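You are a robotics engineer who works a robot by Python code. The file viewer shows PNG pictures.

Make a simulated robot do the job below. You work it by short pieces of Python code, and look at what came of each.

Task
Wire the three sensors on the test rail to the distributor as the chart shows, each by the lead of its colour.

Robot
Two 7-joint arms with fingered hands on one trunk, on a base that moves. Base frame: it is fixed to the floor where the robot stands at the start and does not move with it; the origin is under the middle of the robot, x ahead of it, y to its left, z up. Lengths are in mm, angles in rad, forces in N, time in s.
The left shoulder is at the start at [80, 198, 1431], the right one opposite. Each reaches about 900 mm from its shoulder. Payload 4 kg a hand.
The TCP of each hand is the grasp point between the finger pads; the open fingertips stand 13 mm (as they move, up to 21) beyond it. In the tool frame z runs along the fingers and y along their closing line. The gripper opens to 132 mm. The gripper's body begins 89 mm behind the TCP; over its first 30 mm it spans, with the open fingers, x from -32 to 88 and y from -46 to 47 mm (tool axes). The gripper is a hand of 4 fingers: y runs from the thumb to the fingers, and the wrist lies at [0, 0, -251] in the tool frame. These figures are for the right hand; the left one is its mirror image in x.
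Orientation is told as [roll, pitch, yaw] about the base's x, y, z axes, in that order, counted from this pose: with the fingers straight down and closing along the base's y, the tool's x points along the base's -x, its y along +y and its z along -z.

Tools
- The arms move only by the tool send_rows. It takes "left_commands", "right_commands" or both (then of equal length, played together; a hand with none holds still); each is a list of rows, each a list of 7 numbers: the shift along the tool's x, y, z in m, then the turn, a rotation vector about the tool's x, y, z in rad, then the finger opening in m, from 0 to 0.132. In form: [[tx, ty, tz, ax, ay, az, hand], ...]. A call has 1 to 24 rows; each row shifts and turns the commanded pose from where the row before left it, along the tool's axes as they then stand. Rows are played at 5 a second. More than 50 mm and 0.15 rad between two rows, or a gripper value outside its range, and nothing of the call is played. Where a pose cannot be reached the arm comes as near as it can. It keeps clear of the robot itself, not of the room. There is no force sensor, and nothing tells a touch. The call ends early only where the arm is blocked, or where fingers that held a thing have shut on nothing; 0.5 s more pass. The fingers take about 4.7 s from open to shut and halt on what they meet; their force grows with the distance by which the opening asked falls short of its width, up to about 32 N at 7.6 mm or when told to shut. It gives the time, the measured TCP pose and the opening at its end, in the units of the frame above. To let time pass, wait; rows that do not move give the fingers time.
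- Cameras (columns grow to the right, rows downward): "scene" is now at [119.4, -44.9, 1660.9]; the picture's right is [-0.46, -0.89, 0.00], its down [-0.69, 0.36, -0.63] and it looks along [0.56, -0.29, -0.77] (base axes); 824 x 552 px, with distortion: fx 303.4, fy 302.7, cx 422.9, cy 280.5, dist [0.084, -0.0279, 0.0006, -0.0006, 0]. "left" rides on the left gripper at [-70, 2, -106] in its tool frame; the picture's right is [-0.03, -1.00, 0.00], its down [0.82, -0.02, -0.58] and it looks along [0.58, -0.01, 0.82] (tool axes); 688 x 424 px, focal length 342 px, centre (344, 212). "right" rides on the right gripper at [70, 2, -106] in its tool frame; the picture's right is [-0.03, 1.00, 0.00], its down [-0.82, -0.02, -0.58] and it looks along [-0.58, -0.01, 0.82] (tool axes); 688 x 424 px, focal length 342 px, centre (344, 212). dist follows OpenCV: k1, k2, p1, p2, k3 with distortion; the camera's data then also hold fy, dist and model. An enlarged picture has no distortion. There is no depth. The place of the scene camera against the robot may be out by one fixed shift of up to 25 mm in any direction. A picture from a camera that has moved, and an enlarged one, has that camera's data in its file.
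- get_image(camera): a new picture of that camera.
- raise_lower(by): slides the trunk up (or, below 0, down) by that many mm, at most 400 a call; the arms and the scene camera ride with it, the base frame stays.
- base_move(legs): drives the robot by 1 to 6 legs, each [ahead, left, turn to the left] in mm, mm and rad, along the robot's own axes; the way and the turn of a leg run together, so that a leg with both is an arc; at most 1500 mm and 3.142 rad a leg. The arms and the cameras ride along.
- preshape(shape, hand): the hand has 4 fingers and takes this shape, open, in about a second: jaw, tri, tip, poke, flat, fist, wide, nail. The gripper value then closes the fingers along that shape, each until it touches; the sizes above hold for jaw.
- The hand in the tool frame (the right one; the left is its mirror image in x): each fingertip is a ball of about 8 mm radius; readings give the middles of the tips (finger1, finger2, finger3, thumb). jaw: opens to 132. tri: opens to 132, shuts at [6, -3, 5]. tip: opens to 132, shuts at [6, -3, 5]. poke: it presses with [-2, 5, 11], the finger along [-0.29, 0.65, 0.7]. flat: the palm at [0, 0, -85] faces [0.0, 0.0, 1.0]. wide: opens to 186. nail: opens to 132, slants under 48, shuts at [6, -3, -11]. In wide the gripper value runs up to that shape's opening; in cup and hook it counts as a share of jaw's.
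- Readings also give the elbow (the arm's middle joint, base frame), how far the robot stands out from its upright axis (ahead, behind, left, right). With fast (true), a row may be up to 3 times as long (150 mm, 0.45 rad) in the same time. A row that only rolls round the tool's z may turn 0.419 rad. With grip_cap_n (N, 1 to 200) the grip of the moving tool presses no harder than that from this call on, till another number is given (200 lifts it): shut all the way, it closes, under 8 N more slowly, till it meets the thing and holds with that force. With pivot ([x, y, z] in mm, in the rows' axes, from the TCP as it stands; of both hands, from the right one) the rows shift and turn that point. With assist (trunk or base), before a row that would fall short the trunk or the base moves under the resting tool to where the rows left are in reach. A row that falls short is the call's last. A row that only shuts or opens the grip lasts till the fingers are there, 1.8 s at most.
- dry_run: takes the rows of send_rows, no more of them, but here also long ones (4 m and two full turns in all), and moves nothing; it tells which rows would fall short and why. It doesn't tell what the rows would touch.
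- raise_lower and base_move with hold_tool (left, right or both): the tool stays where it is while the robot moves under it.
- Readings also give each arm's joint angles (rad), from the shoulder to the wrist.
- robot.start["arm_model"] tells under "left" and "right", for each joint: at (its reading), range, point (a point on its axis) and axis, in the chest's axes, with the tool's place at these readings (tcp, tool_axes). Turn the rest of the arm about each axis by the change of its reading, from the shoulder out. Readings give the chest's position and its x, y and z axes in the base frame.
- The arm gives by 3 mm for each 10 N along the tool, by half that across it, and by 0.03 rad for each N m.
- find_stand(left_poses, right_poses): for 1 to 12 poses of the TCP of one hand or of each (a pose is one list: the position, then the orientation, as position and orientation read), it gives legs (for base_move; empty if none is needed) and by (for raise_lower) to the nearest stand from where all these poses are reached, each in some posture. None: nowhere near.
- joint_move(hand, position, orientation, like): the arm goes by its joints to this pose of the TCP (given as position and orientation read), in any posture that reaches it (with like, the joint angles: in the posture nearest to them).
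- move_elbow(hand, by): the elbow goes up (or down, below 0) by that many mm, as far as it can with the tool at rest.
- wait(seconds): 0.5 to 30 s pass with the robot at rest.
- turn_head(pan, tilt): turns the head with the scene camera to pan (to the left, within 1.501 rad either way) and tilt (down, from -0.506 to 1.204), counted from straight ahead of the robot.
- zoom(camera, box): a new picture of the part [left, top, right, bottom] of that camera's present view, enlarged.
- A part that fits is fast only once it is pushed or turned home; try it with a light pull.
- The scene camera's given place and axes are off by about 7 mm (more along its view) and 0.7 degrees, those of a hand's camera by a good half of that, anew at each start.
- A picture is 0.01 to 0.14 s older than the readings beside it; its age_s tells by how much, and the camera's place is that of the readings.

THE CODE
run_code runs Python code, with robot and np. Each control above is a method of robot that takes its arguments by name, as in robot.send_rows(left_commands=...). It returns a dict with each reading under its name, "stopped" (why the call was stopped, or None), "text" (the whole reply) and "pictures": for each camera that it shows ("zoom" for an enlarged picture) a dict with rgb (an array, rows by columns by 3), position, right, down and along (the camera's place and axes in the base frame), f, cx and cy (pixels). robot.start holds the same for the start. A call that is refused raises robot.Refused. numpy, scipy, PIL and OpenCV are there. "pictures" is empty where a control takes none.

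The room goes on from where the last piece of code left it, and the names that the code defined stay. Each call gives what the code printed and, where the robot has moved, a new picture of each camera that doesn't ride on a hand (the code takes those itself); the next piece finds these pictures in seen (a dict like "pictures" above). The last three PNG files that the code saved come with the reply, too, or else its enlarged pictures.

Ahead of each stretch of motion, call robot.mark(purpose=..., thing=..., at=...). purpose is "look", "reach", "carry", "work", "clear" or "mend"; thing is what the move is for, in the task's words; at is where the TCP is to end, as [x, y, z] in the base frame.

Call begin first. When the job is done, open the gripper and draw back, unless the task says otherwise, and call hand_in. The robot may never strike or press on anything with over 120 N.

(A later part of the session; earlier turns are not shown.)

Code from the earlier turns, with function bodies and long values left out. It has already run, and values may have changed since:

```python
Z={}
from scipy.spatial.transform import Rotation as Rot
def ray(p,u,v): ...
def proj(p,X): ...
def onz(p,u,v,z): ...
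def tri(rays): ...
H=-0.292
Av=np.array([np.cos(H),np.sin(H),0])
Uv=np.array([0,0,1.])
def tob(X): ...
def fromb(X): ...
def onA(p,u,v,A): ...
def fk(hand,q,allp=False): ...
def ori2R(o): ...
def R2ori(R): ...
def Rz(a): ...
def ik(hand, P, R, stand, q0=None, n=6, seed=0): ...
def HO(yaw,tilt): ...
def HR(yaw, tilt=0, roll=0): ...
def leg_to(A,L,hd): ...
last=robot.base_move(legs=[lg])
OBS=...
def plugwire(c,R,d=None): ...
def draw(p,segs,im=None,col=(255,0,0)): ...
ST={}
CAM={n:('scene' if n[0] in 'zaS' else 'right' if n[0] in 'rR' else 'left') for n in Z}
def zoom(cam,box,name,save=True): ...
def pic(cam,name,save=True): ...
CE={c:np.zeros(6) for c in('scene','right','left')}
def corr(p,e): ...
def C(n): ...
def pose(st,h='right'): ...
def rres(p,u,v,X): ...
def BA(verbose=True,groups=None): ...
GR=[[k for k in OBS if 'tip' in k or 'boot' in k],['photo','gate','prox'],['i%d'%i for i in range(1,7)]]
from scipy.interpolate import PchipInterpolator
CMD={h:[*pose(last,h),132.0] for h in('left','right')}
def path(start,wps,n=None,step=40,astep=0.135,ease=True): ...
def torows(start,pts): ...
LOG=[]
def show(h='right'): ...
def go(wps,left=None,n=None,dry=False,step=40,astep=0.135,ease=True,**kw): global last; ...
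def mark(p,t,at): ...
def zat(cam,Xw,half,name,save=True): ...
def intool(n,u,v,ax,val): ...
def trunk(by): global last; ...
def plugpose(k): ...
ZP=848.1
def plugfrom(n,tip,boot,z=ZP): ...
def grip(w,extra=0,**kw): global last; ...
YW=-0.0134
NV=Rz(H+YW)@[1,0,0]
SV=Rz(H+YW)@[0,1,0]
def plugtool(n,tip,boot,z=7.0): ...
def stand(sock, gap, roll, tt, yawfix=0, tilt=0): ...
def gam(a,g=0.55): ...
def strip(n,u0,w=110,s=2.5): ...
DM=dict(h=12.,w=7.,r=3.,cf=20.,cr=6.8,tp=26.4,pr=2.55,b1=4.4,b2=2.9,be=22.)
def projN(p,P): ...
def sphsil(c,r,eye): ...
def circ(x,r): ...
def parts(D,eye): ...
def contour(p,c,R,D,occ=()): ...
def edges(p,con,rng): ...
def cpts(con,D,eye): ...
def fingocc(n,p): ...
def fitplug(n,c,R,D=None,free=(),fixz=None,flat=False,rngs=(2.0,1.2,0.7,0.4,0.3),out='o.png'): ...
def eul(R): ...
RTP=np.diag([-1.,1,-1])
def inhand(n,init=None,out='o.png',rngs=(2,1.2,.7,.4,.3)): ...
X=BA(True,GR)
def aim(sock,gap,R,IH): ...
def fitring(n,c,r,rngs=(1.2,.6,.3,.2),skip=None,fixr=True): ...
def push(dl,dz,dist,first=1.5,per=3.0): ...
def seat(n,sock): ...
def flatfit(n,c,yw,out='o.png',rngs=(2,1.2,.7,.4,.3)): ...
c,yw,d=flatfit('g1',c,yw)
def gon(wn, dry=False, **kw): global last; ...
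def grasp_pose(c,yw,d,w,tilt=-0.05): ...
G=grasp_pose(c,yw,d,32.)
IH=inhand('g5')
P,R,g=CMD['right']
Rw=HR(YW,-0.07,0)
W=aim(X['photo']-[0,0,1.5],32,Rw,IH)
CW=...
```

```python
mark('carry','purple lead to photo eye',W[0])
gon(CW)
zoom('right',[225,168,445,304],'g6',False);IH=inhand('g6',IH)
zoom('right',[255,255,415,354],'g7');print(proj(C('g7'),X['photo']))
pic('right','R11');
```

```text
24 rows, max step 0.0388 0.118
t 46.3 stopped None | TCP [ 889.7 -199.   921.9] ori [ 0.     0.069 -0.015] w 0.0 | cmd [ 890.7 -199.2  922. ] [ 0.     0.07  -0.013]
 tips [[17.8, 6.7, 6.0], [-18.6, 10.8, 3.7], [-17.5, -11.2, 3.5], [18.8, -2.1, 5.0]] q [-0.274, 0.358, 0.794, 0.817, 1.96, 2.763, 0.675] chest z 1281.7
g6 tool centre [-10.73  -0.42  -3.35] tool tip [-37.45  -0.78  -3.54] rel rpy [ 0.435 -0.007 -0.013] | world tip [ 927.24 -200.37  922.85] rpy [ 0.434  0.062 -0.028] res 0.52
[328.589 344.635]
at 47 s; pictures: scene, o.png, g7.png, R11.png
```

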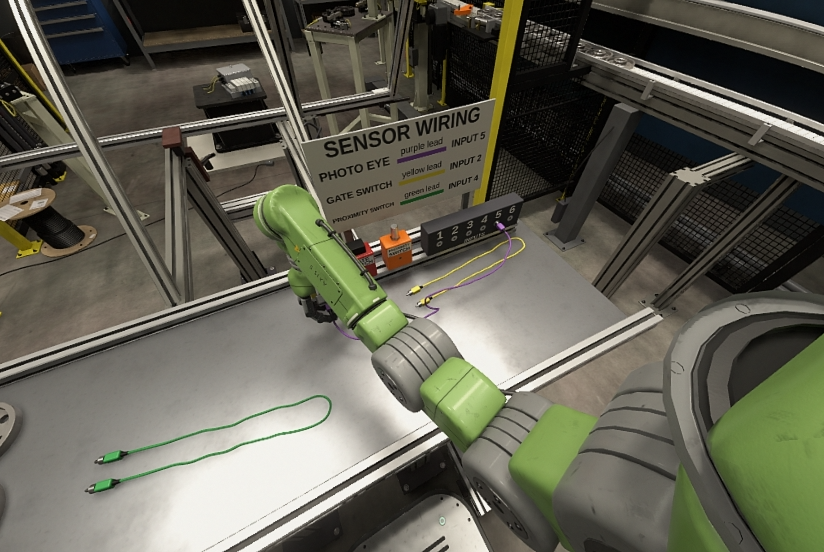

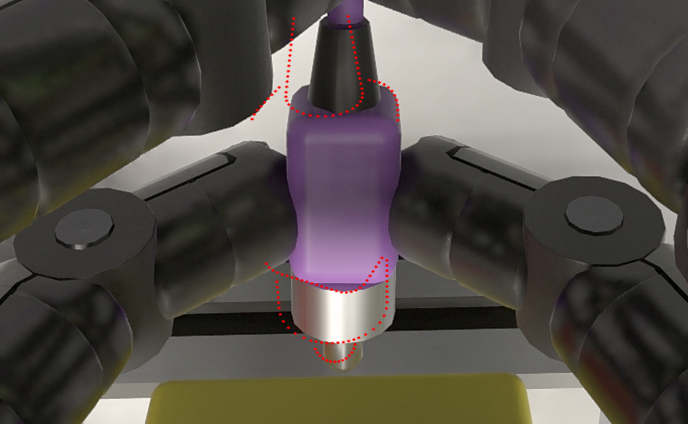

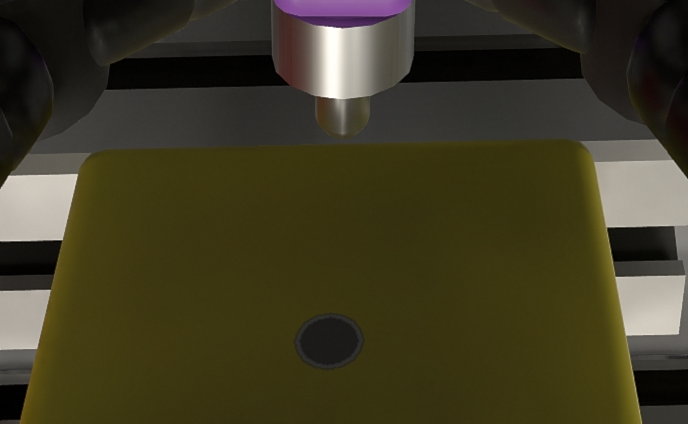

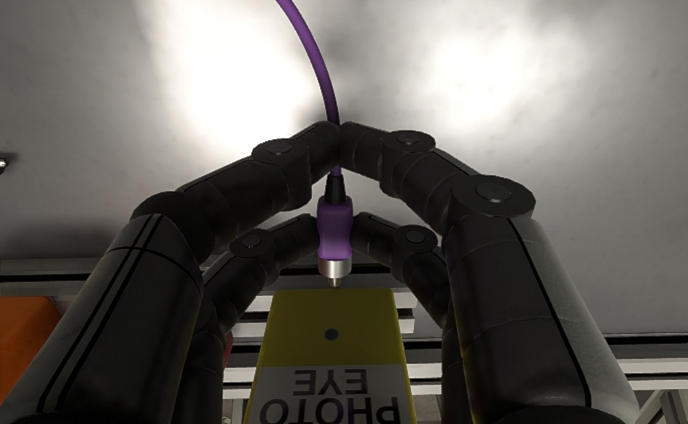

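```python
IH0=(np.array([-17,-1.,6.]),RTP@Rot.from_euler('xyz',[0,-0.12,-0.03]).as_matrix())
SR=(0.8,.6,.4,.3,.25)
IH=inhand('g6',IH0,rngs=SR)
zoom('right',[235,170,435,293],'g8',False);IH=inhand('g8',IH,rngs=SR,out=None)
for z in(916,917,918,919): print(tob(onz(C('g7'),329,341.5,z)))
for r in (3.2,3.3,3.4): print(r,tob(fitring('g7',X['photo'],r,rngs=(.4,.3,.2))),tob(fitring('f4',X['i5'],r,rngs=(.4,.3,.2))),tob(fitring('f7',X['i5']-[0,0,1],r,rngs=(.4,.3,.2))),tob(fitring('d4',X['i4'],r,rngs=(.6,.4,.3,.2))))
zoom('scene',[385,225,535,335],'g9');
```

```text
g6 tool centre [-13.63  -0.67   1.62] tool tip [-40.3   -0.98  -0.04] rel rpy [-0.003 -0.062 -0.012] | world tip [ 929.84 -200.61  919.16] rpy [-0.004  0.007 -0.027] res 0.22
g8 tool centre [-9.74 -0.35 -3.98] tool tip [-36.45  -0.59  -3.71] rel rpy [ 0.133  0.01  -0.009] | world tip [ 926.26 -200.16  923.09] rpy [ 0.132  0.079 -0.024] res 0.37
[ 971.248 -203.202  916.   ]
[ 970.015 -203.109  917.   ]
[ 968.782 -203.015  918.   ]
[ 967.55  -202.922  919.   ]
3.2 [ 966.413 -202.817  919.831] [ 960.032 -702.737  918.368] [ 953.194 -700.939  925.286] [ 960.261 -655.267  919.922]
3.3 [ 970.079 -203.102  916.886] [ 964.58  -703.516  915.053] [ 955.53  -701.527  922.931] [ 964.109 -657.18   916.805]
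3.4 [ 967.603 -202.972  919.15 ] [ 969.161 -704.306  911.713] [ 957.887 -702.037  920.487] [ 968.014 -659.121  913.641]
at 49 s; pictures: o.png, g9.png
```

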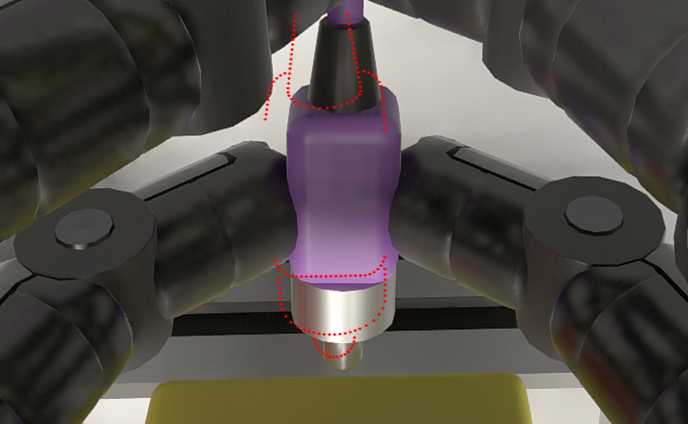

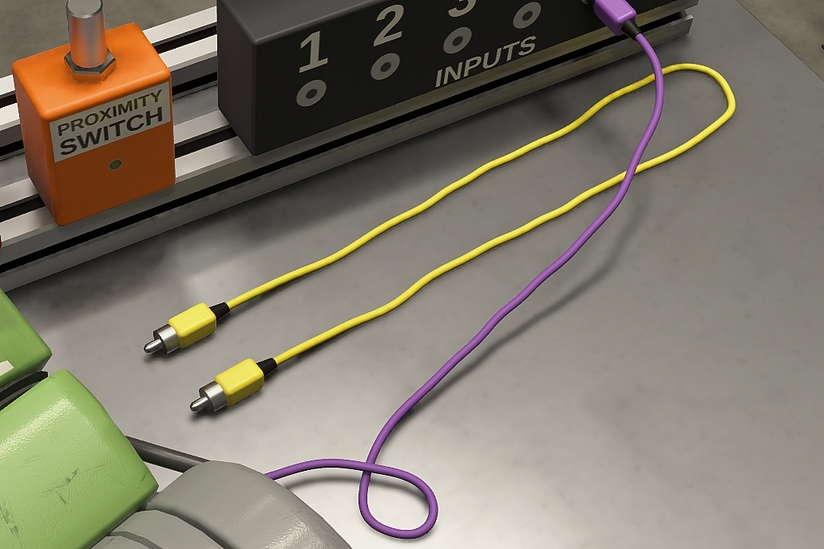

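```python
def camM(p): return np.array([p['right'],p['down'],p['along']]).T
for n in('R0','R1','c1','d3','e6','f3','f6','f8','f9','g5','g6','g7','g8'):
    P,R=pose(ST[n]);print(n,R.T@(Z[n]['position']-P),Rot.from_matrix(R.T@camM(Z[n])).as_rotvec())
P,R=pose(ST['R0']);CP=R.T@(Z['R0']['position']-P);CR=Rot.from_matrix(R.T@camM(Z['R0'])).as_matrix()
def ppose(n):
    R=Rot.from_matrix(camM(Z[n])@CR.T).as_matrix();return Z[n]['position']-R@CP,R
def fingocc(n,p):
    if CAM[n]!='right': return []
    P,R=ppose(n);o=[]
    for t in ST[n]['right_fingertips']:
        W=P+R@np.array(t);o.append((proj(p,W),9.3*p['f']/((W-p['position'])@p['along'])))
    return o
def inhand(n,init=None,out='o.png',rngs=(1.3,.9,.6,.4,.3,.25)):
    P,R=ppose(n);ct,Rt=init or IH0
    cc,RR,_,e=fitplug(n,P+R@ct,R@Rt,out=out,rngs=rngs)
    ct=R.T@(cc-P);Rt=R.T@RR
    print(n,'TCP',tob(P).round(1),'tool centre',ct.round(2),'tool tip',(ct+Rt[:,0]*DM['tp']).round(2),'rel rpy',Rot.from_matrix(RTP.T@Rt).as_euler('xyz').round(3),'| world tip',tob(cc+RR[:,0]*DM['tp']).round(2),'rpy',eul(RR),'res',round(e,2))
    return ct,Rt
for n in('f5','f6','f8','f9','f11','f13','g5','g6'): inhand(n,out=None)
IH=inhand('g8')
```

```text
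R0 [  70.807    1.829 -105.329] [-0.48 -0.49  1.54]
R1 [  70.12     1.333 -107.289] [-0.478 -0.492  1.539]
c1 [  69.418    2.353 -108.056] [-0.475 -0.489  1.544]
d3 [  70.358    2.42  -107.515] [-0.478 -0.491  1.543]
e6 [  70.711    3.053 -106.132] [-0.479 -0.49   1.54 ]
f3 [  69.635    2.437 -107.665] [-0.477 -0.491  1.544]
f6 [  71.013    2.332 -105.64 ] [-0.475 -0.492  1.54 ]
f8 [  69.88     1.981 -106.883] [-0.478 -0.49   1.54 ]
f9 [  69.833    3.133 -107.732] [-0.476 -0.491  1.54 ]
g5 [  69.306    0.055 -106.862] [-0.48  -0.488  1.541]
g6 [  68.808    3.053 -108.214] [-0.478 -0.489  1.54 ]
g7 [  68.838    3.148 -108.211] [-0.478 -0.489  1.54 ]
g8 [  68.933    3.118 -108.205] [-0.478 -0.489  1.54 ]
f5 TCP [ 880.7 -698.   926. ] tool centre [-15.5   -0.54   7.17] tool tip [-41.78  -0.7    2.34] rel rpy [-0.014 -0.182 -0.006] | world tip [ 922.47 -699.78  923.64] rpy [-0.169 -0.177  0.005] res 0.61
f6 TCP [ 910.5 -700.6  925.6] tool centre [-16.21  -0.59   8.09] tool tip [-42.5   -0.76   3.31] rel rpy [-0.001 -0.18  -0.007] | world tip [ 952.56 -703.11  919.13] rpy [-0.204 -0.097  0.003] res 0.42
f8 TCP [ 921.7 -700.2  925.2] tool centre [-15.23  -0.54   6.93] tool tip [-41.35  -0.67   1.3 ] rel rpy [-0.009 -0.212 -0.005] | world tip [ 962.73 -702.25  920.52] rpy [-0.21  -0.124  0.009] res 0.47
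f9 TCP [ 927.9 -699.3  925.8] tool centre [-14.39  -0.54   3.94] tool tip [-41.07  -0.93   2.48] rel rpy [-0.019 -0.055 -0.015] | world tip [ 968.62 -701.84  920.07] rpy [-0.22   0.029 -0.032] res 0.29
f11 TCP [ 928.1 -699.1  926. ] tool centre [-14.18  -0.54   3.89] tool tip [-40.87  -0.94   2.65] rel rpy [-0.023 -0.046 -0.015] | world tip [ 968.57 -701.78  920.11] rpy [-0.224  0.037 -0.035] res 0.28
f13 TCP [ 926.8 -699.6  923.9] tool centre [-15.06  -0.61   4.74] tool tip [-41.73  -1.07   3.21] rel rpy [-0.009 -0.057 -0.017] | world tip [ 968.1  -702.36  917.54] rpy [-0.208  0.023 -0.032] res 0.27
g5 TCP [ 764.7 -695.4  856.7] tool centre [-15.43  -0.     7.15] tool tip [-41.84  -1.06   3.22] rel rpy [ 0.014 -0.148 -0.04 ] | world tip [ 783.57 -732.5   851.47] rpy [ 0.012 -0.1   -1.114] res 0.26
g6 TCP [ 891.7 -197.9  924.5] tool centre [-15.92  -0.     7.73] tool tip [-42.27  -1.1    3.43] rel rpy [-0.003 -0.162 -0.042] | world tip [ 933.57 -199.67  918.13] rpy [-0.007 -0.091 -0.056] res 0.41
g8 TCP [ 891.6 -197.9  924.6] tool centre [-15.88   0.02   7.68] tool tip [-42.24  -1.04   3.43] rel rpy [-0.001 -0.16  -0.04 ] | world tip [ 933.45 -199.56  918.16] rpy [-0.004 -0.089 -0.055] res 0.39
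at 49 s; pictures: o.png
```

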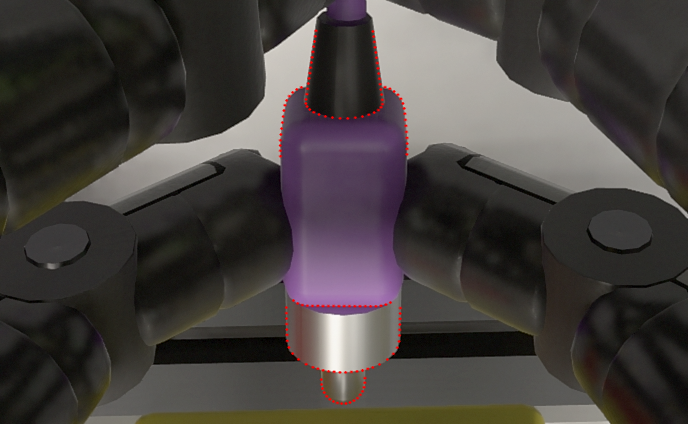

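```python
CP=np.array([70,2,-106.3]);CR=Rot.from_rotvec([-0.4777,-0.4902,1.5408]).as_matrix()
def C(n):
    p=Z[n]
    if CAM[n]=='right':
        P,R=pose(ST[n]);p=dict(p);p['position']=(p['position']+P+R@CP)/2
    return corr(p,CE[CAM[n]])
def ppose(n):
    P,R0_=pose(ST[n]);R=Rot.from_matrix(camM(Z[n])@CR.T).as_matrix();return (Z[n]['position']+P+R0_@CP)/2-R@CP,R
def score(n,c,R):
    p=C(n);con,_=contour(p,c,R,DM,fingocc(n,p));E,w=edges(p,con,3);q=np.array([a[4] for a in con])
    return float(np.mean(w*np.exp(-0.5*(np.linalg.norm(E-q,axis=1)/0.8)**2)))
def inhand(n,init=None,out='o.png'):
    P,R=ppose(n);res=[]
    inits=[(np.array([x,-0.3,z]),RTP@Rot.from_euler('xyz',[0,pt,-0.02]).as_matrix()) for x,z,pt in[(-17,7.5,-.13),(-18,7,-.08),(-16,8,-.13)]]+([init] if init else [])
    for ct,Rt in inits:
        try:
            cc,RR,_,e=fitplug(n,P+R@ct,R@Rt,out=None,rngs=(1.6,1.1,.7,.4,.3));res.append((score(n,cc,RR),cc,RR))
        except Exception as ex: pass
    sc,cc,RR=max(res,key=lambda a:a[0])
    cc,RR,_,e=fitplug(n,cc,RR,out=out,rngs=(.3,))
    ct=R.T@(cc-P);Rt=R.T@RR
    print(n,'TCP',tob(P).round(1),'tool c',ct.round(1),'tip',(ct+Rt[:,0]*DM['tp']).round(1),'rel',Rot.from_matrix(RTP.T@Rt).as_euler('xyz').round(3),'| world tip',tob(cc+RR[:,0]*DM['tp']).round(1),'rpy',eul(RR),'scores',[round(a[0],2) for a in res])
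    return ct,Rt
for n in('f6','f8','f11','f13','g6'): inhand(n,out=None)
IH=inhand('g8')
OBS['i5']+=[('f7',356,210)];OBS['photo']+=[('g7',329,341.5)]
X=BA(False,GR)
for k in('photo','gate','prox','i2','i4','i5','p1tip'):print(k,tob(X[k]))
IH=inhand('g8')
```

```text
f6 TCP [ 910.3 -700.8  925.1] tool c [-17.6  -0.7   8.7] tip [-44.   -0.9   5. ] rel [ 0.003 -0.138 -0.009] | world tip [ 953.7 -703.8  916.9] rpy [-0.198 -0.057 -0.007] scores [0.73, 0.73, 0.73]
f8 TCP [ 920.8 -700.4  924.1] tool c [-16.7  -0.7   8.3] tip [-43.2  -1.    4.9] rel [-0.003 -0.127 -0.011] | world tip [ 963.4 -703.4  915.9] rpy [-0.201 -0.043 -0.012] scores [0.69, 0.69, 0.69]
f11 TCP [ 927.2 -699.9  924.5] tool c [-16.4  -0.7   8.2] tip [-42.9  -0.9   4.9] rel [-0.006 -0.125 -0.008] | world tip [ 969.5 -703.   916.3] rpy [-0.205 -0.04  -0.012] scores [0.73, 0.73, 0.73]
f13 TCP [ 926.3 -699.9  923.5] tool c [-16.9  -0.8   8.2] tip [-43.5  -1.1   5.4] rel [-0.002 -0.108 -0.014] | world tip [ 969.1 -703.1  914.9] rpy [-0.2   -0.027 -0.017] scores [0.7, 0.7, 0.7]
g6 TCP [ 890.3 -198.4  922.8] tool c [-16.5  -0.1   6.7] tip [-42.8  -1.2   2.5] rel [-0.007 -0.159 -0.042] | world tip [ 932.8 -200.2  917.3] rpy [-0.009 -0.089 -0.056] scores [0.73, 0.74, 0.74]
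g8 TCP [ 890.2 -198.4  922.8] tool c [-16.5  -0.    6.7] tip [-42.8  -1.1   2.5] rel [-0.003 -0.157 -0.041] | world tip [ 932.8 -200.1  917.3] rpy [-0.006 -0.088 -0.055] scores [0.71, 0.71, 0.72]
{'scene': array([ 1.454, -5.932, 34.459, -8.771,  6.06 , 10.443]), 'right': array([ 2.49 , -0.53 ,  4.986,  0.466,  9.721,  5.209]), 'left': array([-3.551, -1.594,  4.871,  4.207, -9.48 , -1.807])} cost 35.84142829301112 sd [1.9 2.1 0.9 2.4 1.9 1.4 0.4 0.4 0.6 1.3 1.3 1.5 1.  0.8 0.8 4.7 4.7 4.3]
photo [ 969.03  -203.049  917.845]
gate [ 967.449 -303.127  917.853]
prox [ 965.851 -403.167  917.851]
i2 [ 964.475 -564.72   917.07 ]
i4 [ 963.469 -657.097  917.   ]
i5 [ 961.468 -703.034  917.16 ]
p1tip [ 844.465 -704.32   848.019]
g8 TCP [ 890.2 -198.4  922.8] tool c [-16.5  -0.1   6.7] tip [-42.9  -1.1   2.5] rel [-0.004 -0.158 -0.041] | world tip [ 932.8 -200.1  917.3] rpy [-0.006 -0.088 -0.055] scores [0.71, 0.72, 0.71]
at 49 s; pictures: o.png
```

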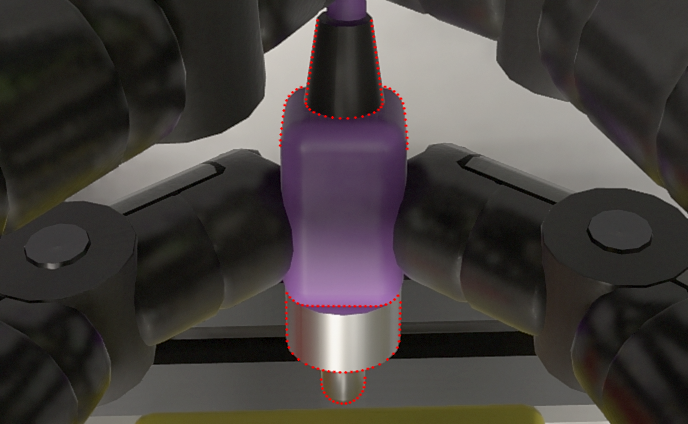

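```python
def approach(sock,tilt,roll,gap=6,n=5):
    Rw=HR(YW,tilt,roll);Rw=Rz(YW-eul(Rw@IH[1])[2])@Rw;print('plug rpy',eul(Rw@IH[1]))
    W=aim(sock,gap,Rw,IH);return [(W,n)]
SK=X['photo']+[0,0,-0.5]
w=approach(SK,-0.095,0);mark('carry','purple lead to photo eye',w[0][0][0]);gon(w)
zoom('right',[225,168,445,304],'h1',False);IH=inhand('h1',IH)
zoom('right',[278,250,393,321],'h2');print(proj(C('h2'),SK))
```

```text
plug rpy [-0.008 -0.063 -0.014]
5 rows, max step 0.0081 0.01
t 50.5 stopped None | TCP [ 916.3 -203.   924.9] ori [-0.004  0.092  0.031] w 0.0 | cmd [ 917.8 -203.   923.9] [0.    0.095 0.027]
 tips [[17.8, 6.7, 6.0], [-18.6, 10.8, 3.7], [-17.5, -11.2, 3.5], [18.8, -2.1, 5.0]] q [-0.253, 0.508, 0.7, 0.684, 2.082, 2.618, 0.733] chest z 1286.3
h1 TCP [ 916.5 -202.5  924.6] tool c [-16.3  -0.1   6.5] tip [-42.7  -1.2   2.3] rel [-0.009 -0.156 -0.041] | world tip [ 958.8 -202.3  918.4] rpy [-0.016 -0.064 -0.008] scores [0.75, 0.76, 0.76, 0.76]
[329.919 277.053]
at 51 s; pictures: scene, o.png, h2.png
```

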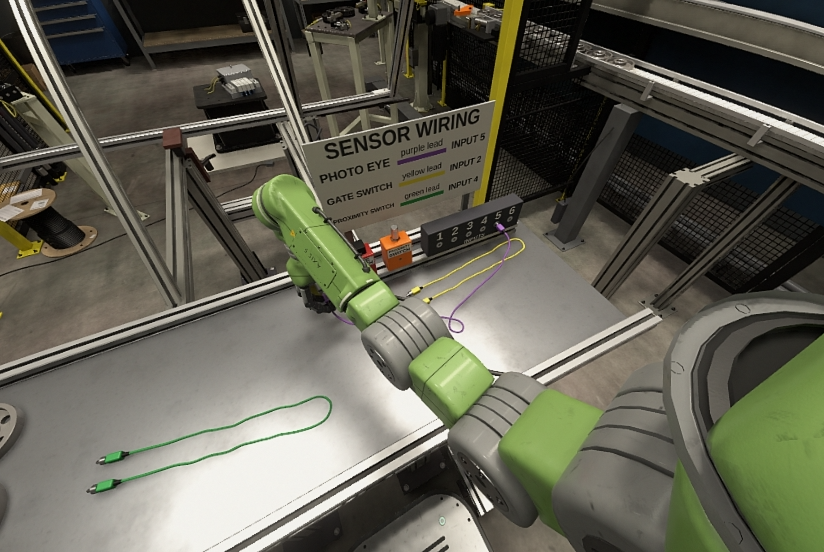

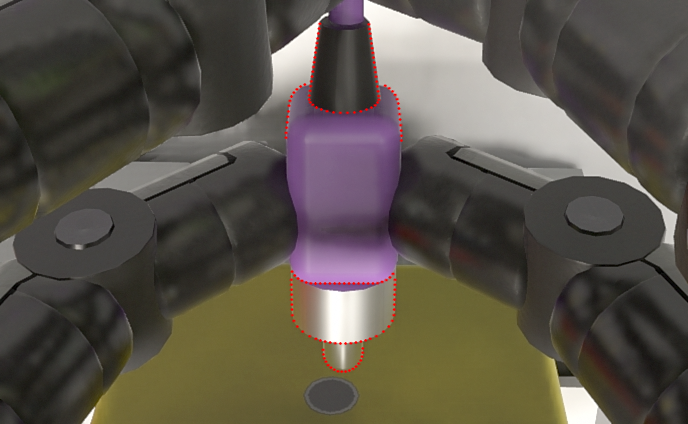

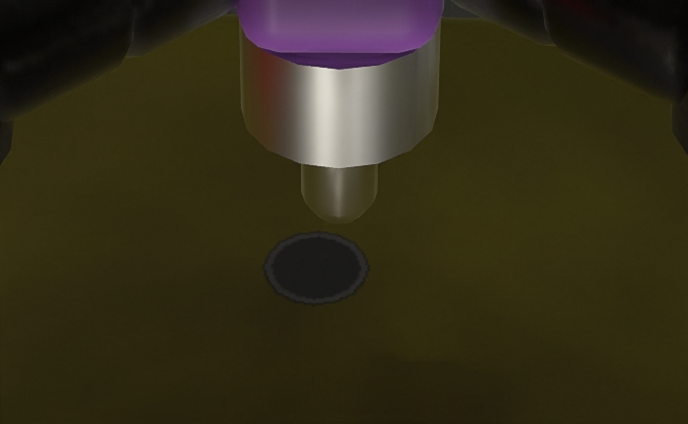

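```python
for z in(916,917,918): print(tob(onz(C('h2'),316.5,268,z)))
s0=onz(C('h2'),316.5,268,917)
for r in (3.25,3.3): print(r,tob(fitring('h2',s0,r,rngs=(.25,.2,.15))),tob(fitring('h1',s0,r,rngs=(.25,.2,.15))),tob(fitring('g7',onz(C('g7'),329,341.5,917),r,rngs=(.25,.2,.15))),'| i5',tob(fitring('f7',onz(C('f7'),356,210,916),r,rngs=(.2,.15))),tob(fitring('f4',onz(C('f4'),344.5,157,916),r,rngs=(.25,.2,.15))))
```

```text
[ 969.377 -204.107  916.   ]
[ 968.423 -204.068  917.   ]
[ 967.47  -204.029  918.   ]
3.25 [ 967.377 -204.045  918.06 ] [ 968.442 -204.068  916.866] [ 967.988 -203.556  917.141] | i5 [ 960.685 -702.92   918.358] [ 962.182 -703.455  916.053]
3.3 [ 969.07  -204.113  916.284] [ 970.128 -204.137  915.094] [ 969.964 -203.708  915.537] | i5 [ 962.268 -703.33   916.748] [ 964.399 -703.839  914.438]
at 51 s; pictures: none, as the robot has not moved
```

```python
def push(dl,dz,dist,first=3.0,per=3.0):
    P,R,g=CMD['right'];P1=P+SV*dl+Uv*dz+NV*first
    gon([((P1,R,g),2),((P1+NV*(dist-first),R,g),int(round((dist-first)/per))+1)])
mark('work','purple plug into photo eye',CMD['right'][0]+NV*17)
push(-1.7,-1.5,20.5)
zoom('right',[225,168,445,304],'h3');IH=inhand('h3',IH,out=None)
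zoom('right',[278,235,393,306],'h4');pic('right','R12');
```

```text
9 rows, max step 0.0033 0.0
t 53.3 stopped None | TCP [ 930.4 -204.8  922. ] ori [0.    0.099 0.031] w 0.0 | cmd [ 938.2 -204.9  922.4] [0.    0.095 0.027]
 tips [[17.8, 6.7, 6.0], [-17.8, 12.7, 3.3], [-17.5, -11.2, 3.5], [18.8, -2.1, 5.0]] q [-0.241, 0.623, 0.571, 0.658, 2.145, 2.546, 0.778] chest z 1286.0
h3 TCP [ 930.4 -205.1  922.1] tool c [-15.3   0.1   6.5] tip [-41.6  -0.7   1.6] rel [-0.008 -0.186 -0.032] | world tip [ 971.5 -204.4  916.4] rpy [-0.014 -0.086  0.002] scores [0.75, 0.44, 0.75, 0.75]
at 54 s; pictures: scene, h3.png, h4.png, R12.png
```

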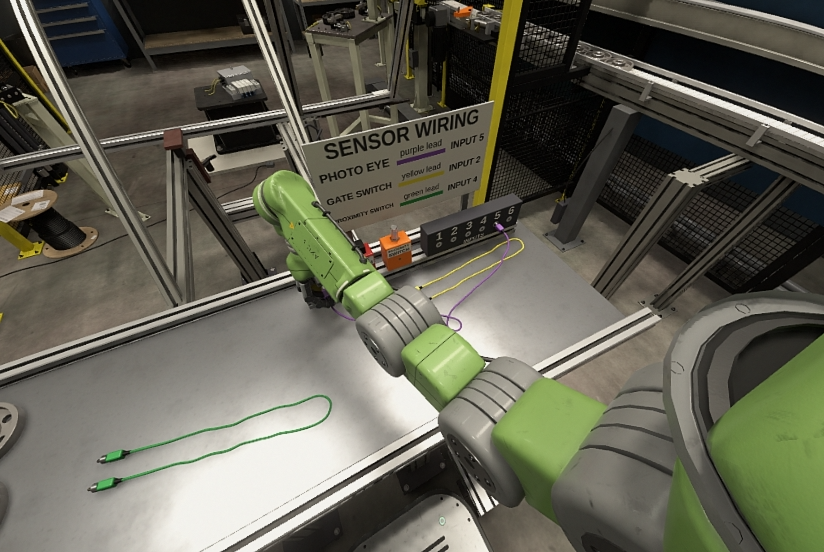

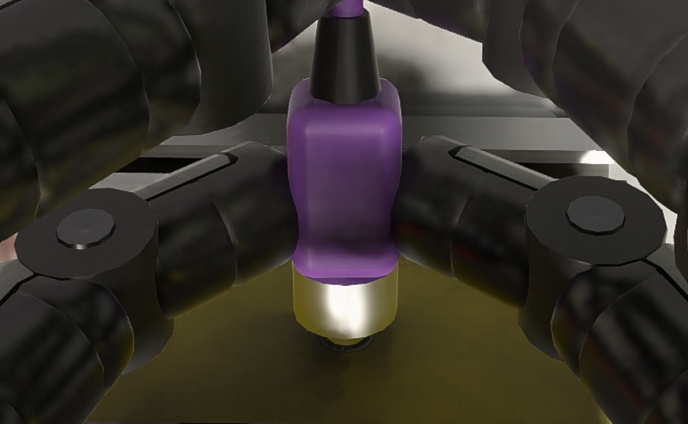

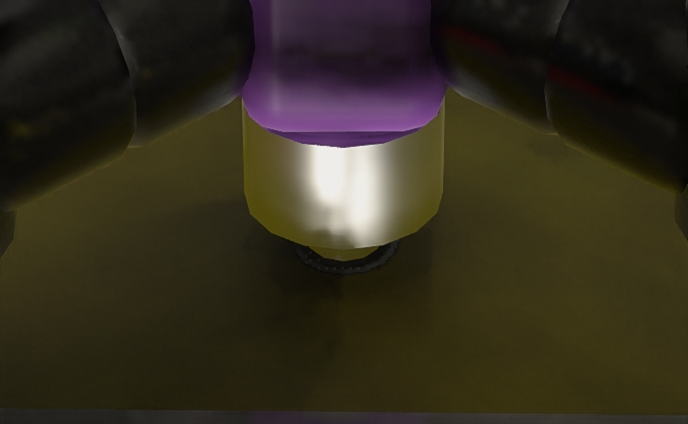

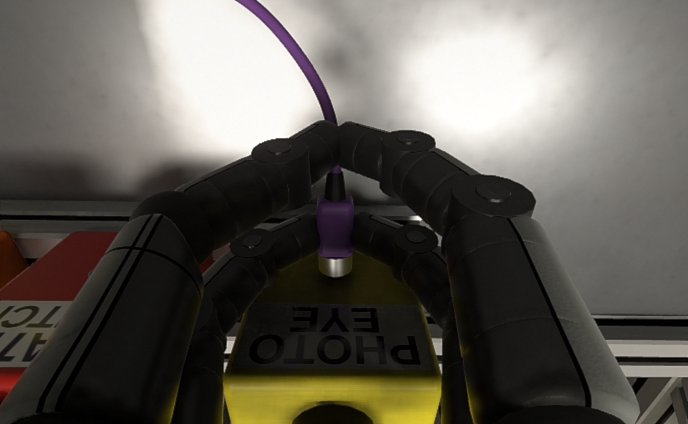

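```python
P,R,g=CMD['right'];gon([((P+NV*1+Uv*1.0,R,g),1),((P+NV*3+Uv*1.2,R,g),1)])
zoom('right',[225,168,445,304],'h5');IH=inhand('h5',IH,out=None)
zoom('right',[278,235,393,306],'h6');
```

```text
2 rows, max step 0.002 0.0
t 54.9 stopped None | TCP [ 934.3 -205.4  922.4] ori [0.    0.101 0.029] w 0.0 | cmd [ 941.2 -205.   923.6] [0.    0.095 0.027]
 tips [[17.8, 6.7, 6.0], [-17.8, 12.7, 3.3], [-17.5, -11.2, 3.5], [18.8, -2.1, 5.0]] q [-0.239, 0.644, 0.553, 0.649, 2.152, 2.538, 0.787] chest z 1285.8
h5 TCP [ 934.5 -205.1  922.5] tool c [-15.3   0.1   6.5] tip [-41.7  -1.    2.4] rel [-0.006 -0.157 -0.041] | world tip [ 975.7 -204.9  916. ] rpy [-0.012 -0.057 -0.012] scores [0.74, 0.52, 0.74, 0.74]
at 55 s; pictures: scene, h5.png, h6.png
```

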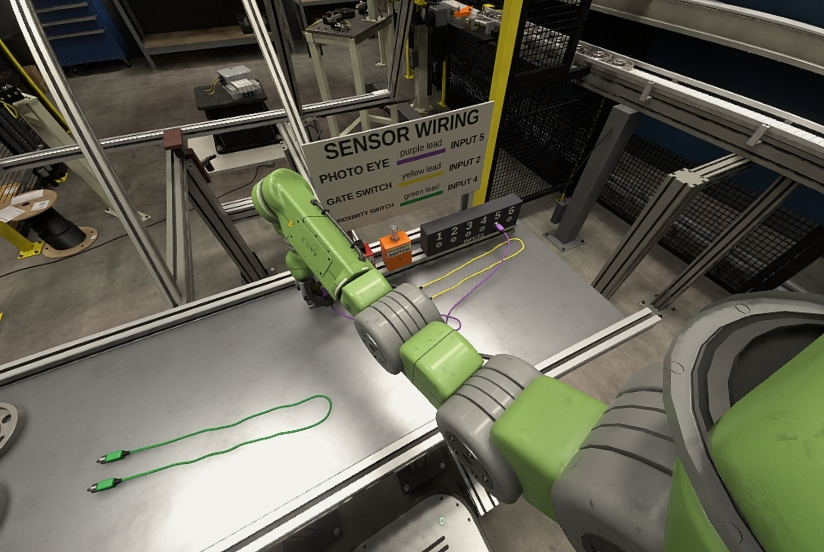

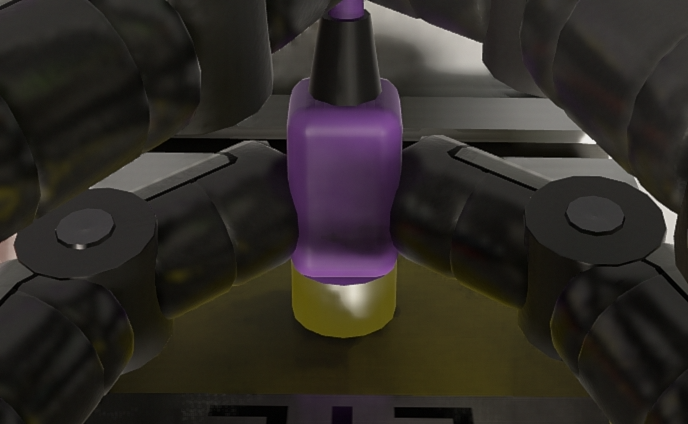

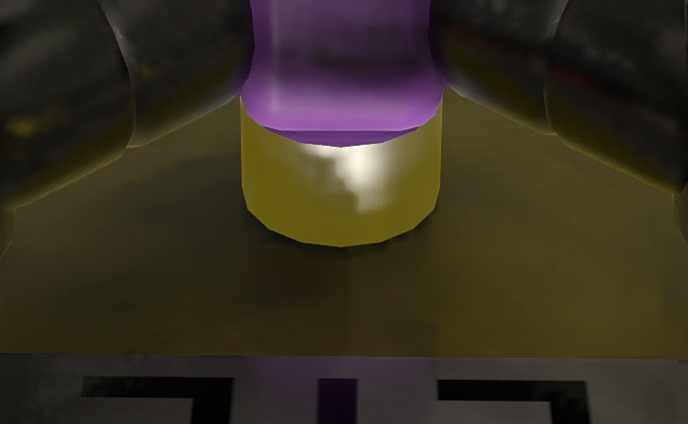

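```python
def plugworld(n,IH):
    P,R=ppose(n);return P+R@IH[0],R@IH[1]
I3=inhand('h3',IH,out=None);c3,R3=plugworld('h4',I3)
zax=(c3+R3[:,0]*26)[2]
pt=onz(C('h4'),344,260,zax+2.76);rt=onA(C('h4'),348,274,pt@Av);print('pin top at disc',tob(pt),'ring top',tob(rt),'collar',tob(c3+R3[:,0]*20))
lab=onA(C('h4'),344,412,pt@Av+0.7);print('label',tob(lab))
c5,R5=plugworld('h6',IH);l2=onz(C('h6'),344,356,lab[2]);print('label now',tob(l2),'collar',tob(c5+R5[:,0]*20),'gap to disc',(l2-(c5+R5[:,0]*20))@Av-0.7)
```

```text
h3 TCP [ 930.4 -205.1  922.1] tool c [-15.3   0.1   6.5] tip [-41.6  -0.7   1.6] rel [-0.008 -0.186 -0.032] | world tip [ 971.5 -204.4  916.4] rpy [-0.014 -0.086  0.002] scores [0.75, 0.44, 0.75, 0.74]
pin top at disc [ 968.342 -204.441  919.087] ring top [ 968.342 -204.14   920.558] collar [ 964.854 -204.453  915.812]
label [ 969.042 -204.227  933.061]
label now [ 968.708 -204.344  933.061] collar [ 969.039 -204.824  915.6  ] gap to disc -1.0311235280853503
at 55 s; pictures: none, as the robot has not moved
```

```python
P,R,g=CMD['right'];gon([((P-NV*8.3-Uv*0.5,R,g),2)])
zoom('right',[225,168,445,304],'h7',False);IH=inhand('h7',IH,out=None)
zoom('right',[278,235,393,306],'h8');
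c5,R5=plugworld('h8',IH);print(proj(C('h8'),lab))
```

```text
2 rows, max step 0.0042 0.0
t 55.5 stopped None | TCP [ 932.2 -204.7  921.4] ori [-0.001  0.093  0.033] w 0.0 | cmd [ 932.9 -204.9  923.1] [0.    0.095 0.027]
 tips [[17.8, 6.7, 6.0], [-17.8, 12.7, 3.3], [-17.5, -11.2, 3.5], [18.8, -2.1, 5.0]] q [-0.241, 0.6, 0.6, 0.667, 2.129, 2.56, 0.766] chest z 1285.5
h7 TCP [ 933.  -205.3  921.9] tool c [-16.4   0.2   6.6] tip [-42.8  -0.6   2.8] rel [-0.004 -0.144 -0.03 ] | world tip [ 975.4 -204.5  915.1] rpy [-0.01  -0.049  0.003] scores [0.75, 0.75, 0.75, 0.75]
[347.067 381.562]
at 55 s; pictures: scene, h8.png
```

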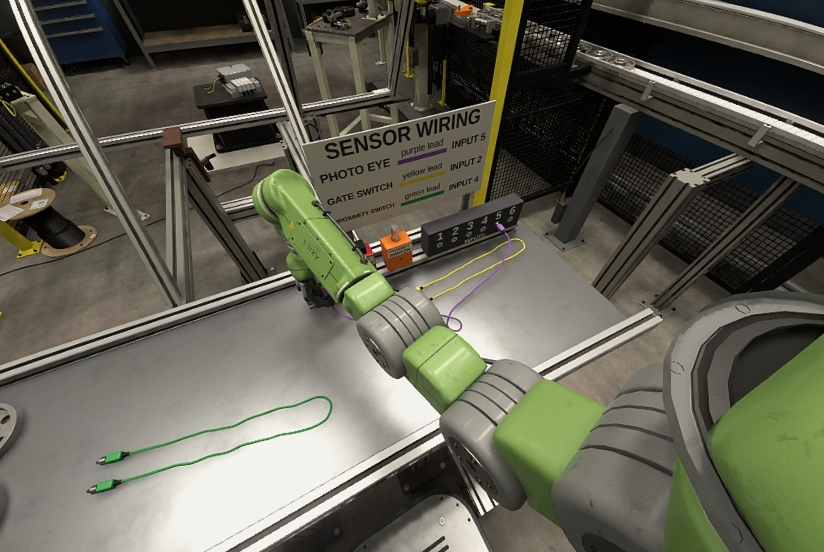

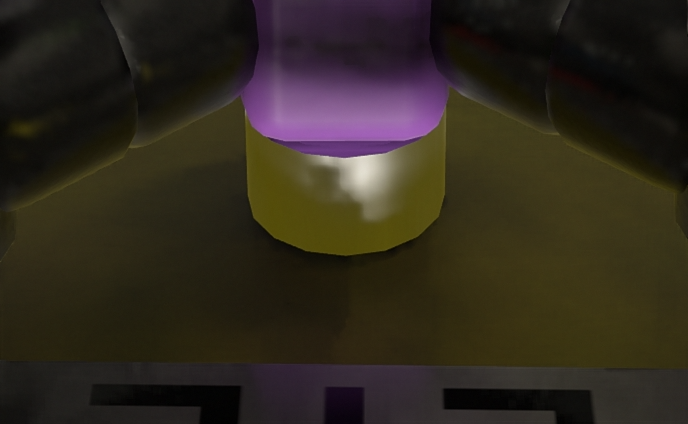

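```python
P,R,g=CMD['right'];gon([((P-NV*1.5,R,g),1)])
zoom('right',[278,235,393,306],'h9');
```

```text
1 rows, max step 0.0015 0.0
t 55.9 stopped None | TCP [ 931.8 -204.9  921.4] ori [0.    0.091 0.034] w 0.0 | cmd [ 931.4 -204.8  923.1] [0.    0.095 0.027]
 tips [[17.8, 6.7, 6.0], [-17.8, 12.7, 3.3], [-17.5, -11.2, 3.5], [18.8, -2.1, 5.0]] q [-0.243, 0.59, 0.613, 0.672, 2.124, 2.566, 0.761] chest z 1285.3
at 56 s; pictures: scene, h9.png
```

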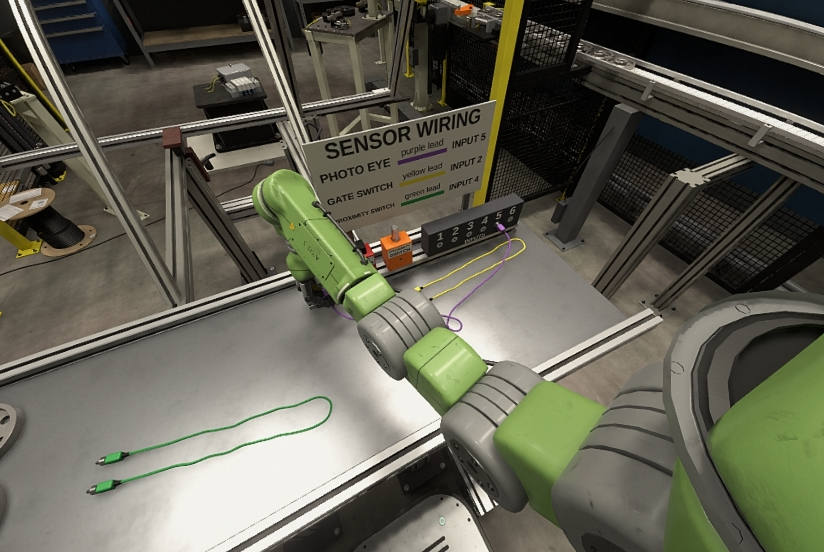

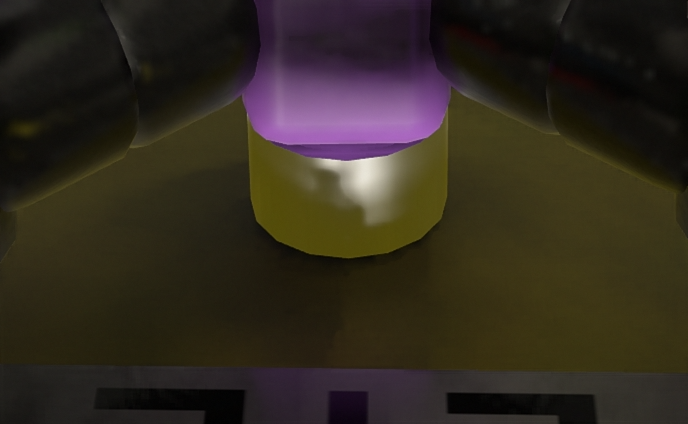

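```python
P,R,g=CMD['right']
mark('clear','purple plug in photo eye',P+[0,0,30])
grip(25.)
c,yw,d=plugpose('y1');print(tob(c),yw)
G=grasp_pose(c,yw,d,25.)
hov=(G[0]-Av*10+[0,0,35],G[1],25.)
wn=[((P-R[:,2]*28-NV*8,R,25.),3),((fromb([880,-300,975]),HR(0.75,0.05),25.),6),((fromb([880,-420,945]),HR(yw-0.15,0),25.),7),(hov,4)]
gon(wn,dry=True)
mark('reach','yellow lead',hov[0]);gon(wn)
pic('right','R13');zat('right',c,100,'j1',False);c,yw,d=flatfit('j1',c,yw)
zoom('scene',[295,240,465,350],'j2');
```

```text
t 57.2 stopped None | TCP [ 929.9 -204.8  923.4] ori [-0.002  0.093  0.033] w 25.8 | cmd [ 931.4 -204.8  923.1] [0.    0.095 0.027]
 tips [[18.5, 21.4, 4.6], [-17.7, 21.0, 4.3], [-18.4, -20.5, 4.5], [18.9, -20.7, 4.6]] q [-0.243, 0.585, 0.616, 0.672, 2.121, 2.571, 0.759] chest z 1286.2
len 48.4709406761768
[ 902.502 -413.697  847.978] 1.6737719934398152
20 rows, max step 0.0231 0.162
every row is in reach
right fingertips at the last pose, as now bent (base frame): [[707.0, -684.0, 887.0], [714.0, -648.0, 886.0], [755.0, -656.0, 886.0], [748.0, -693.0, 888.0]]
20 rows, max step 0.0231 0.162
Traceback (most recent call last):
  File "code54", line 10, in <module>
    mark('reach','yellow lead',hov[0]);gon(wn)
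                                       ~~~^^^^
  File "code41", line 13, in gon
    last=robot.send_rows(right_commands=rows,**kw);LOG.append(last);CMD['right']=list(W[-1])
Refused: row 7 steps farther than a row can; nothing moved
at 57 s; pictures: scene
```

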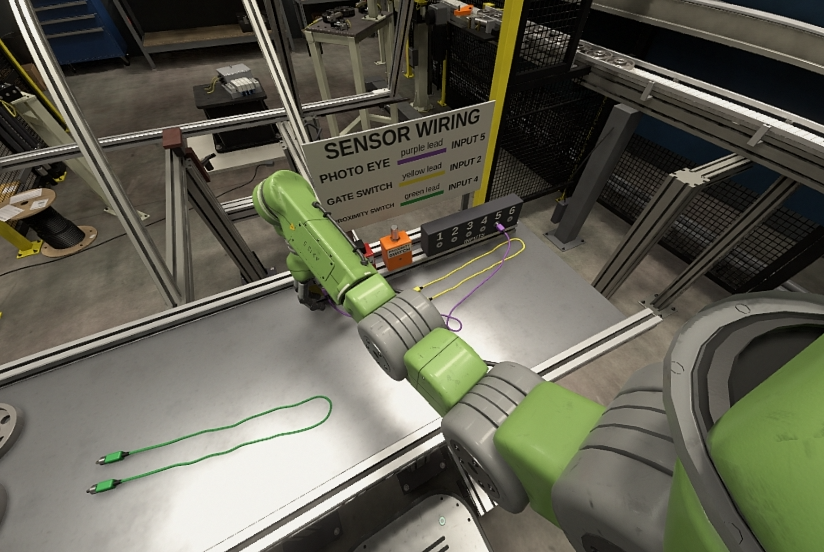

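```python
wn=[(wn[0][0],3),(wn[1][0],7),(wn[2][0],7),(hov,4)]
gon(wn)
pic('right','R13');zat('right',c,100,'j1',False);c,yw,d=flatfit('j1',c,yw)
zoom('scene',[295,240,465,350],'j2');
```

```text
21 rows, max step 0.0214 0.14
t 61.9 stopped None | TCP [ 891.8 -430.2  891.2] ori [-0.004  0.05   1.677] w 25.8 | cmd [ 893.9 -430.9  891.4] [0.    0.05  1.674]
 tips [[18.5, 21.4, 4.6], [-17.7, 21.0, 4.3], [-18.4, -20.5, 4.5], [18.9, -20.7, 4.6]] q [0.159, 0.073, 1.243, 0.475, 2.306, 2.22, -1.052] chest z 1285.2
fit [ 901.8 -412.7  848.1] [-0.005  0.001  1.683] 0.34
at 62 s; pictures: scene, R13.png, o.png, j2.png
```

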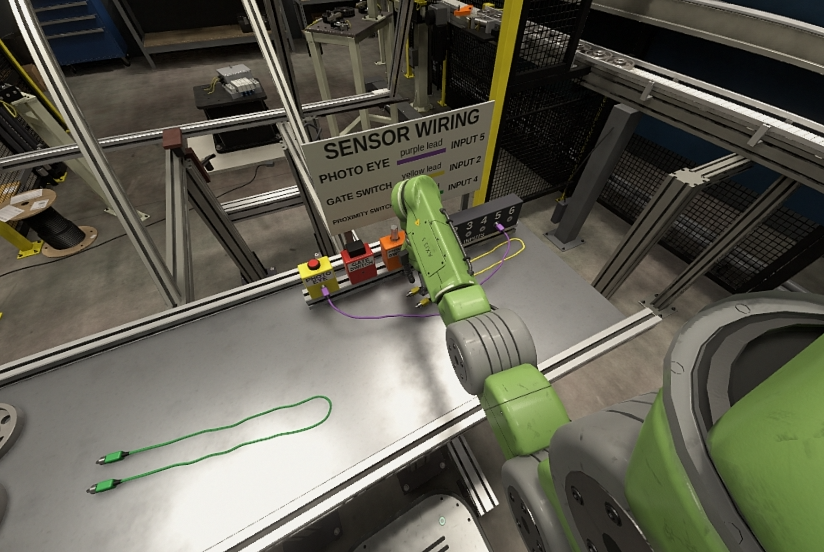

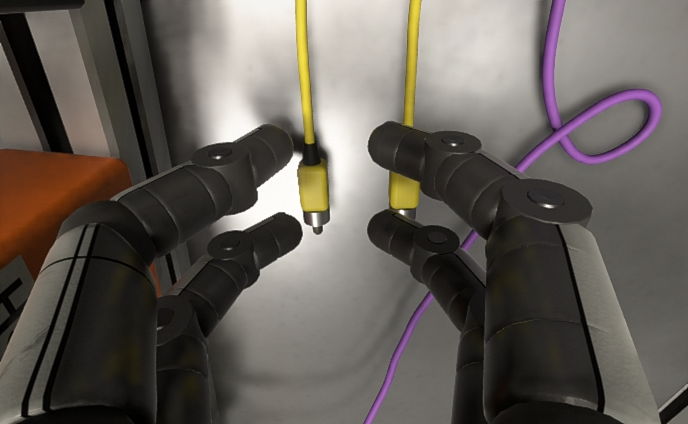

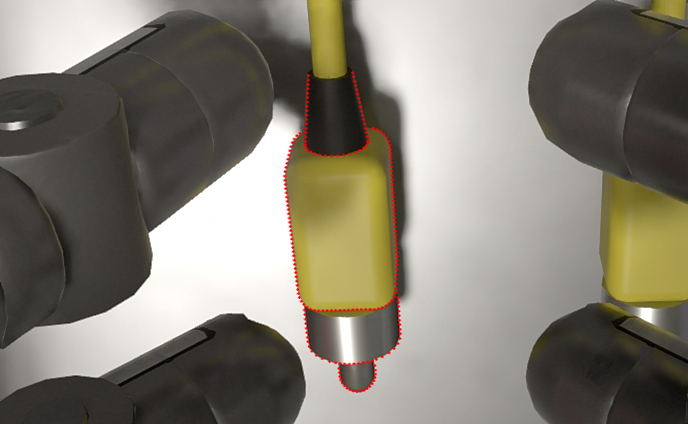

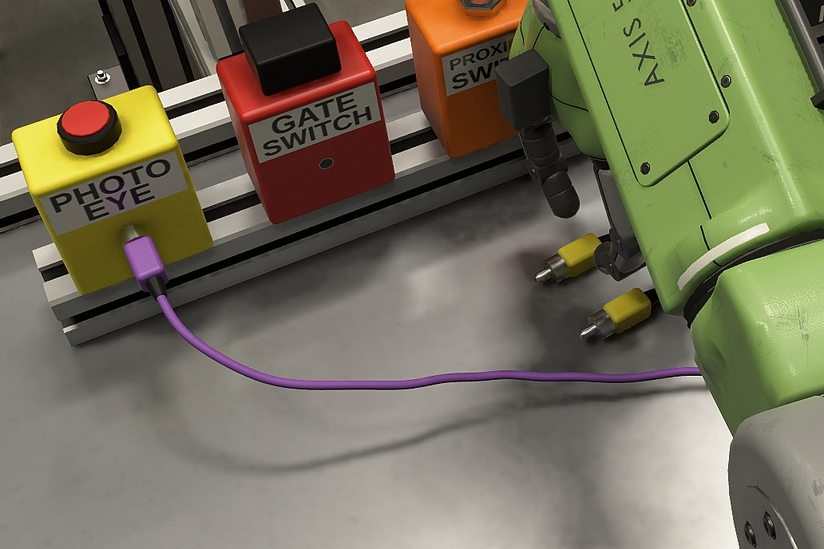

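```python
def bias(n): return (ppose(n)[0]-CMD['right'][0])*[1,1,0]
G=grasp_pose(c,yw,d,25.,tilt=-0.03);b=bias('j1');print(tob(b));G=(G[0]-b,G[1],G[2])
mark('reach','yellow lead',G[0])
gon([((G[0]+[0,0,18],G[1],25.),3),(G,6)])
zoom('right',[225,168,445,304],'j3');pic('right','R14');
```

```text
[-1.345  1.304  0.   ]
9 rows, max step 0.0091 0.01
t 63.9 stopped None | TCP [ 902.7 -432.4  856.4] ori [-0.004  0.029  1.683] w 25.8 | cmd [ 904.7 -431.3  856. ] [0.    0.03  1.683]
 tips [[18.5, 21.4, 4.6], [-17.7, 21.0, 4.3], [-18.4, -20.5, 4.5], [18.9, -20.7, 4.6]] q [0.168, 0.143, 1.1, 0.48, 2.388, 2.115, -0.998] chest z 1285.2
at 64 s; pictures: scene, j3.png, R14.png
```

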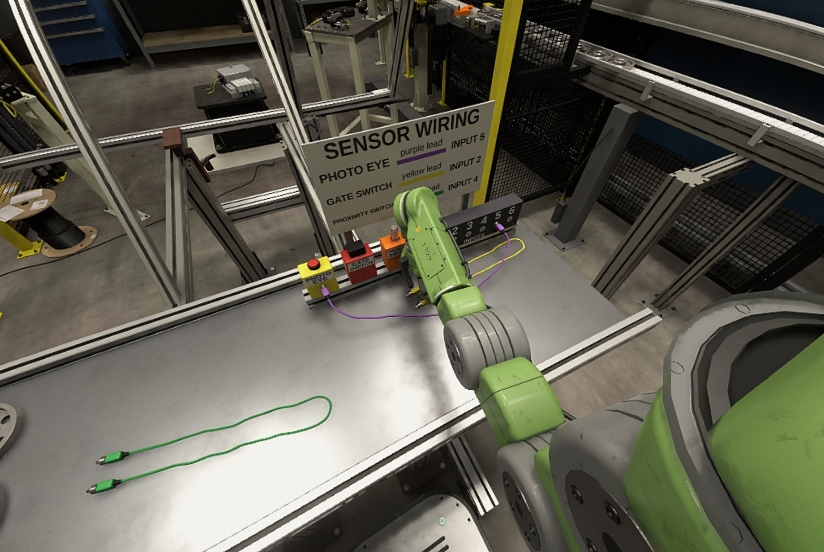

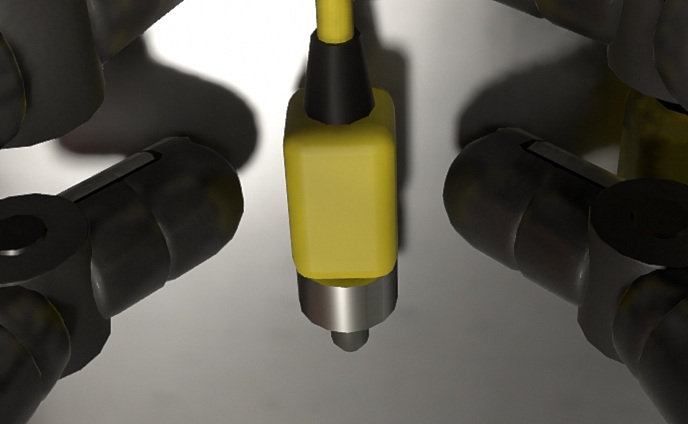

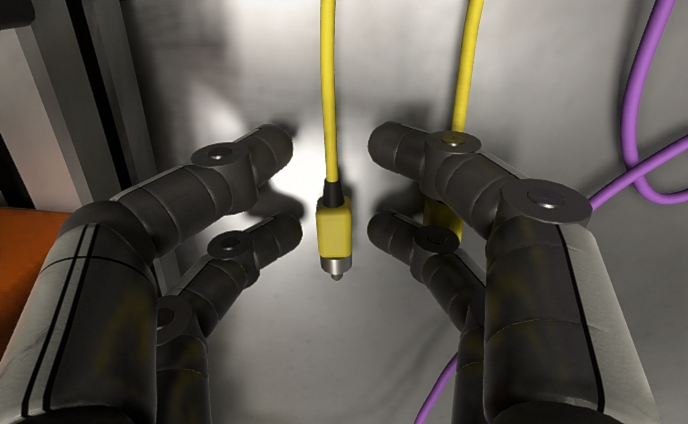

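```python
grip(0.)
zoom('right',[225,168,445,304],'j4',False);IH=inhand('j4',out=None)
assert abs(last['right_fingertips'][1][1]-last['right_fingertips'][2][1])>20
P,R,g=CMD['right'];SK=X['i2']+[0,0,-0.7]
W=approach(SK,-0.09,0,gap=28)[0][0];print(tob(W[0]))
wn=[((P+[0,0,28]-Av*5,R,0.),3),((fromb([885,-490,920]),HR(0.85,-0.03),0.),7),(W,8)]
mark('carry','yellow lead to input 2',W[0]);gon(wn)
zoom('right',[225,168,445,304],'j5',False);IH=inhand('j5',IH)
zoom('right',[255,255,415,354],'j6');print(proj(C('j6'),SK))
pic('right','R15');
```

```text
t 66.0 stopped None | TCP [ 902.4 -432.3  856.3] ori [-0.004  0.029  1.683] w 0.0 | cmd [ 904.7 -431.3  856. ] [0.    0.03  1.683]
 tips [[17.9, 6.3, 4.9], [-17.7, 12.2, 3.6], [-18.3, -10.7, 4.2], [19.3, -1.7, 3.4]] q [0.166, 0.143, 1.1, 0.48, 2.388, 2.115, -0.998] chest z 1285.2
j4 TCP [ 902.8 -431.3  856.6] tool c [-17.8   0.4   7.5] tip [-44.2  -0.    3.7] rel [ 0.006 -0.141 -0.014] | world tip [ 897.8 -387.5  851.6] rpy [ 0.003 -0.111  1.67 ] scores [0.87, 0.87, 0.87]
plug rpy [ 0.005 -0.051 -0.013]
[ 890.024 -564.33   924.043]
18 rows, max step 0.0124 0.158
Traceback (most recent call last):
  File "code57", line 8, in <module>
    mark('carry','yellow lead to input 2',W[0]);gon(wn)
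                                                ~~~^^^^
  File "code41", line 13, in gon
    last=robot.send_rows(right_commands=rows,**kw);LOG.append(last);CMD['right']=list(W[-1])
Refused: row 8 steps farther than a row can; nothing moved
at 66 s; pictures: scene, 163_zoom.png
```

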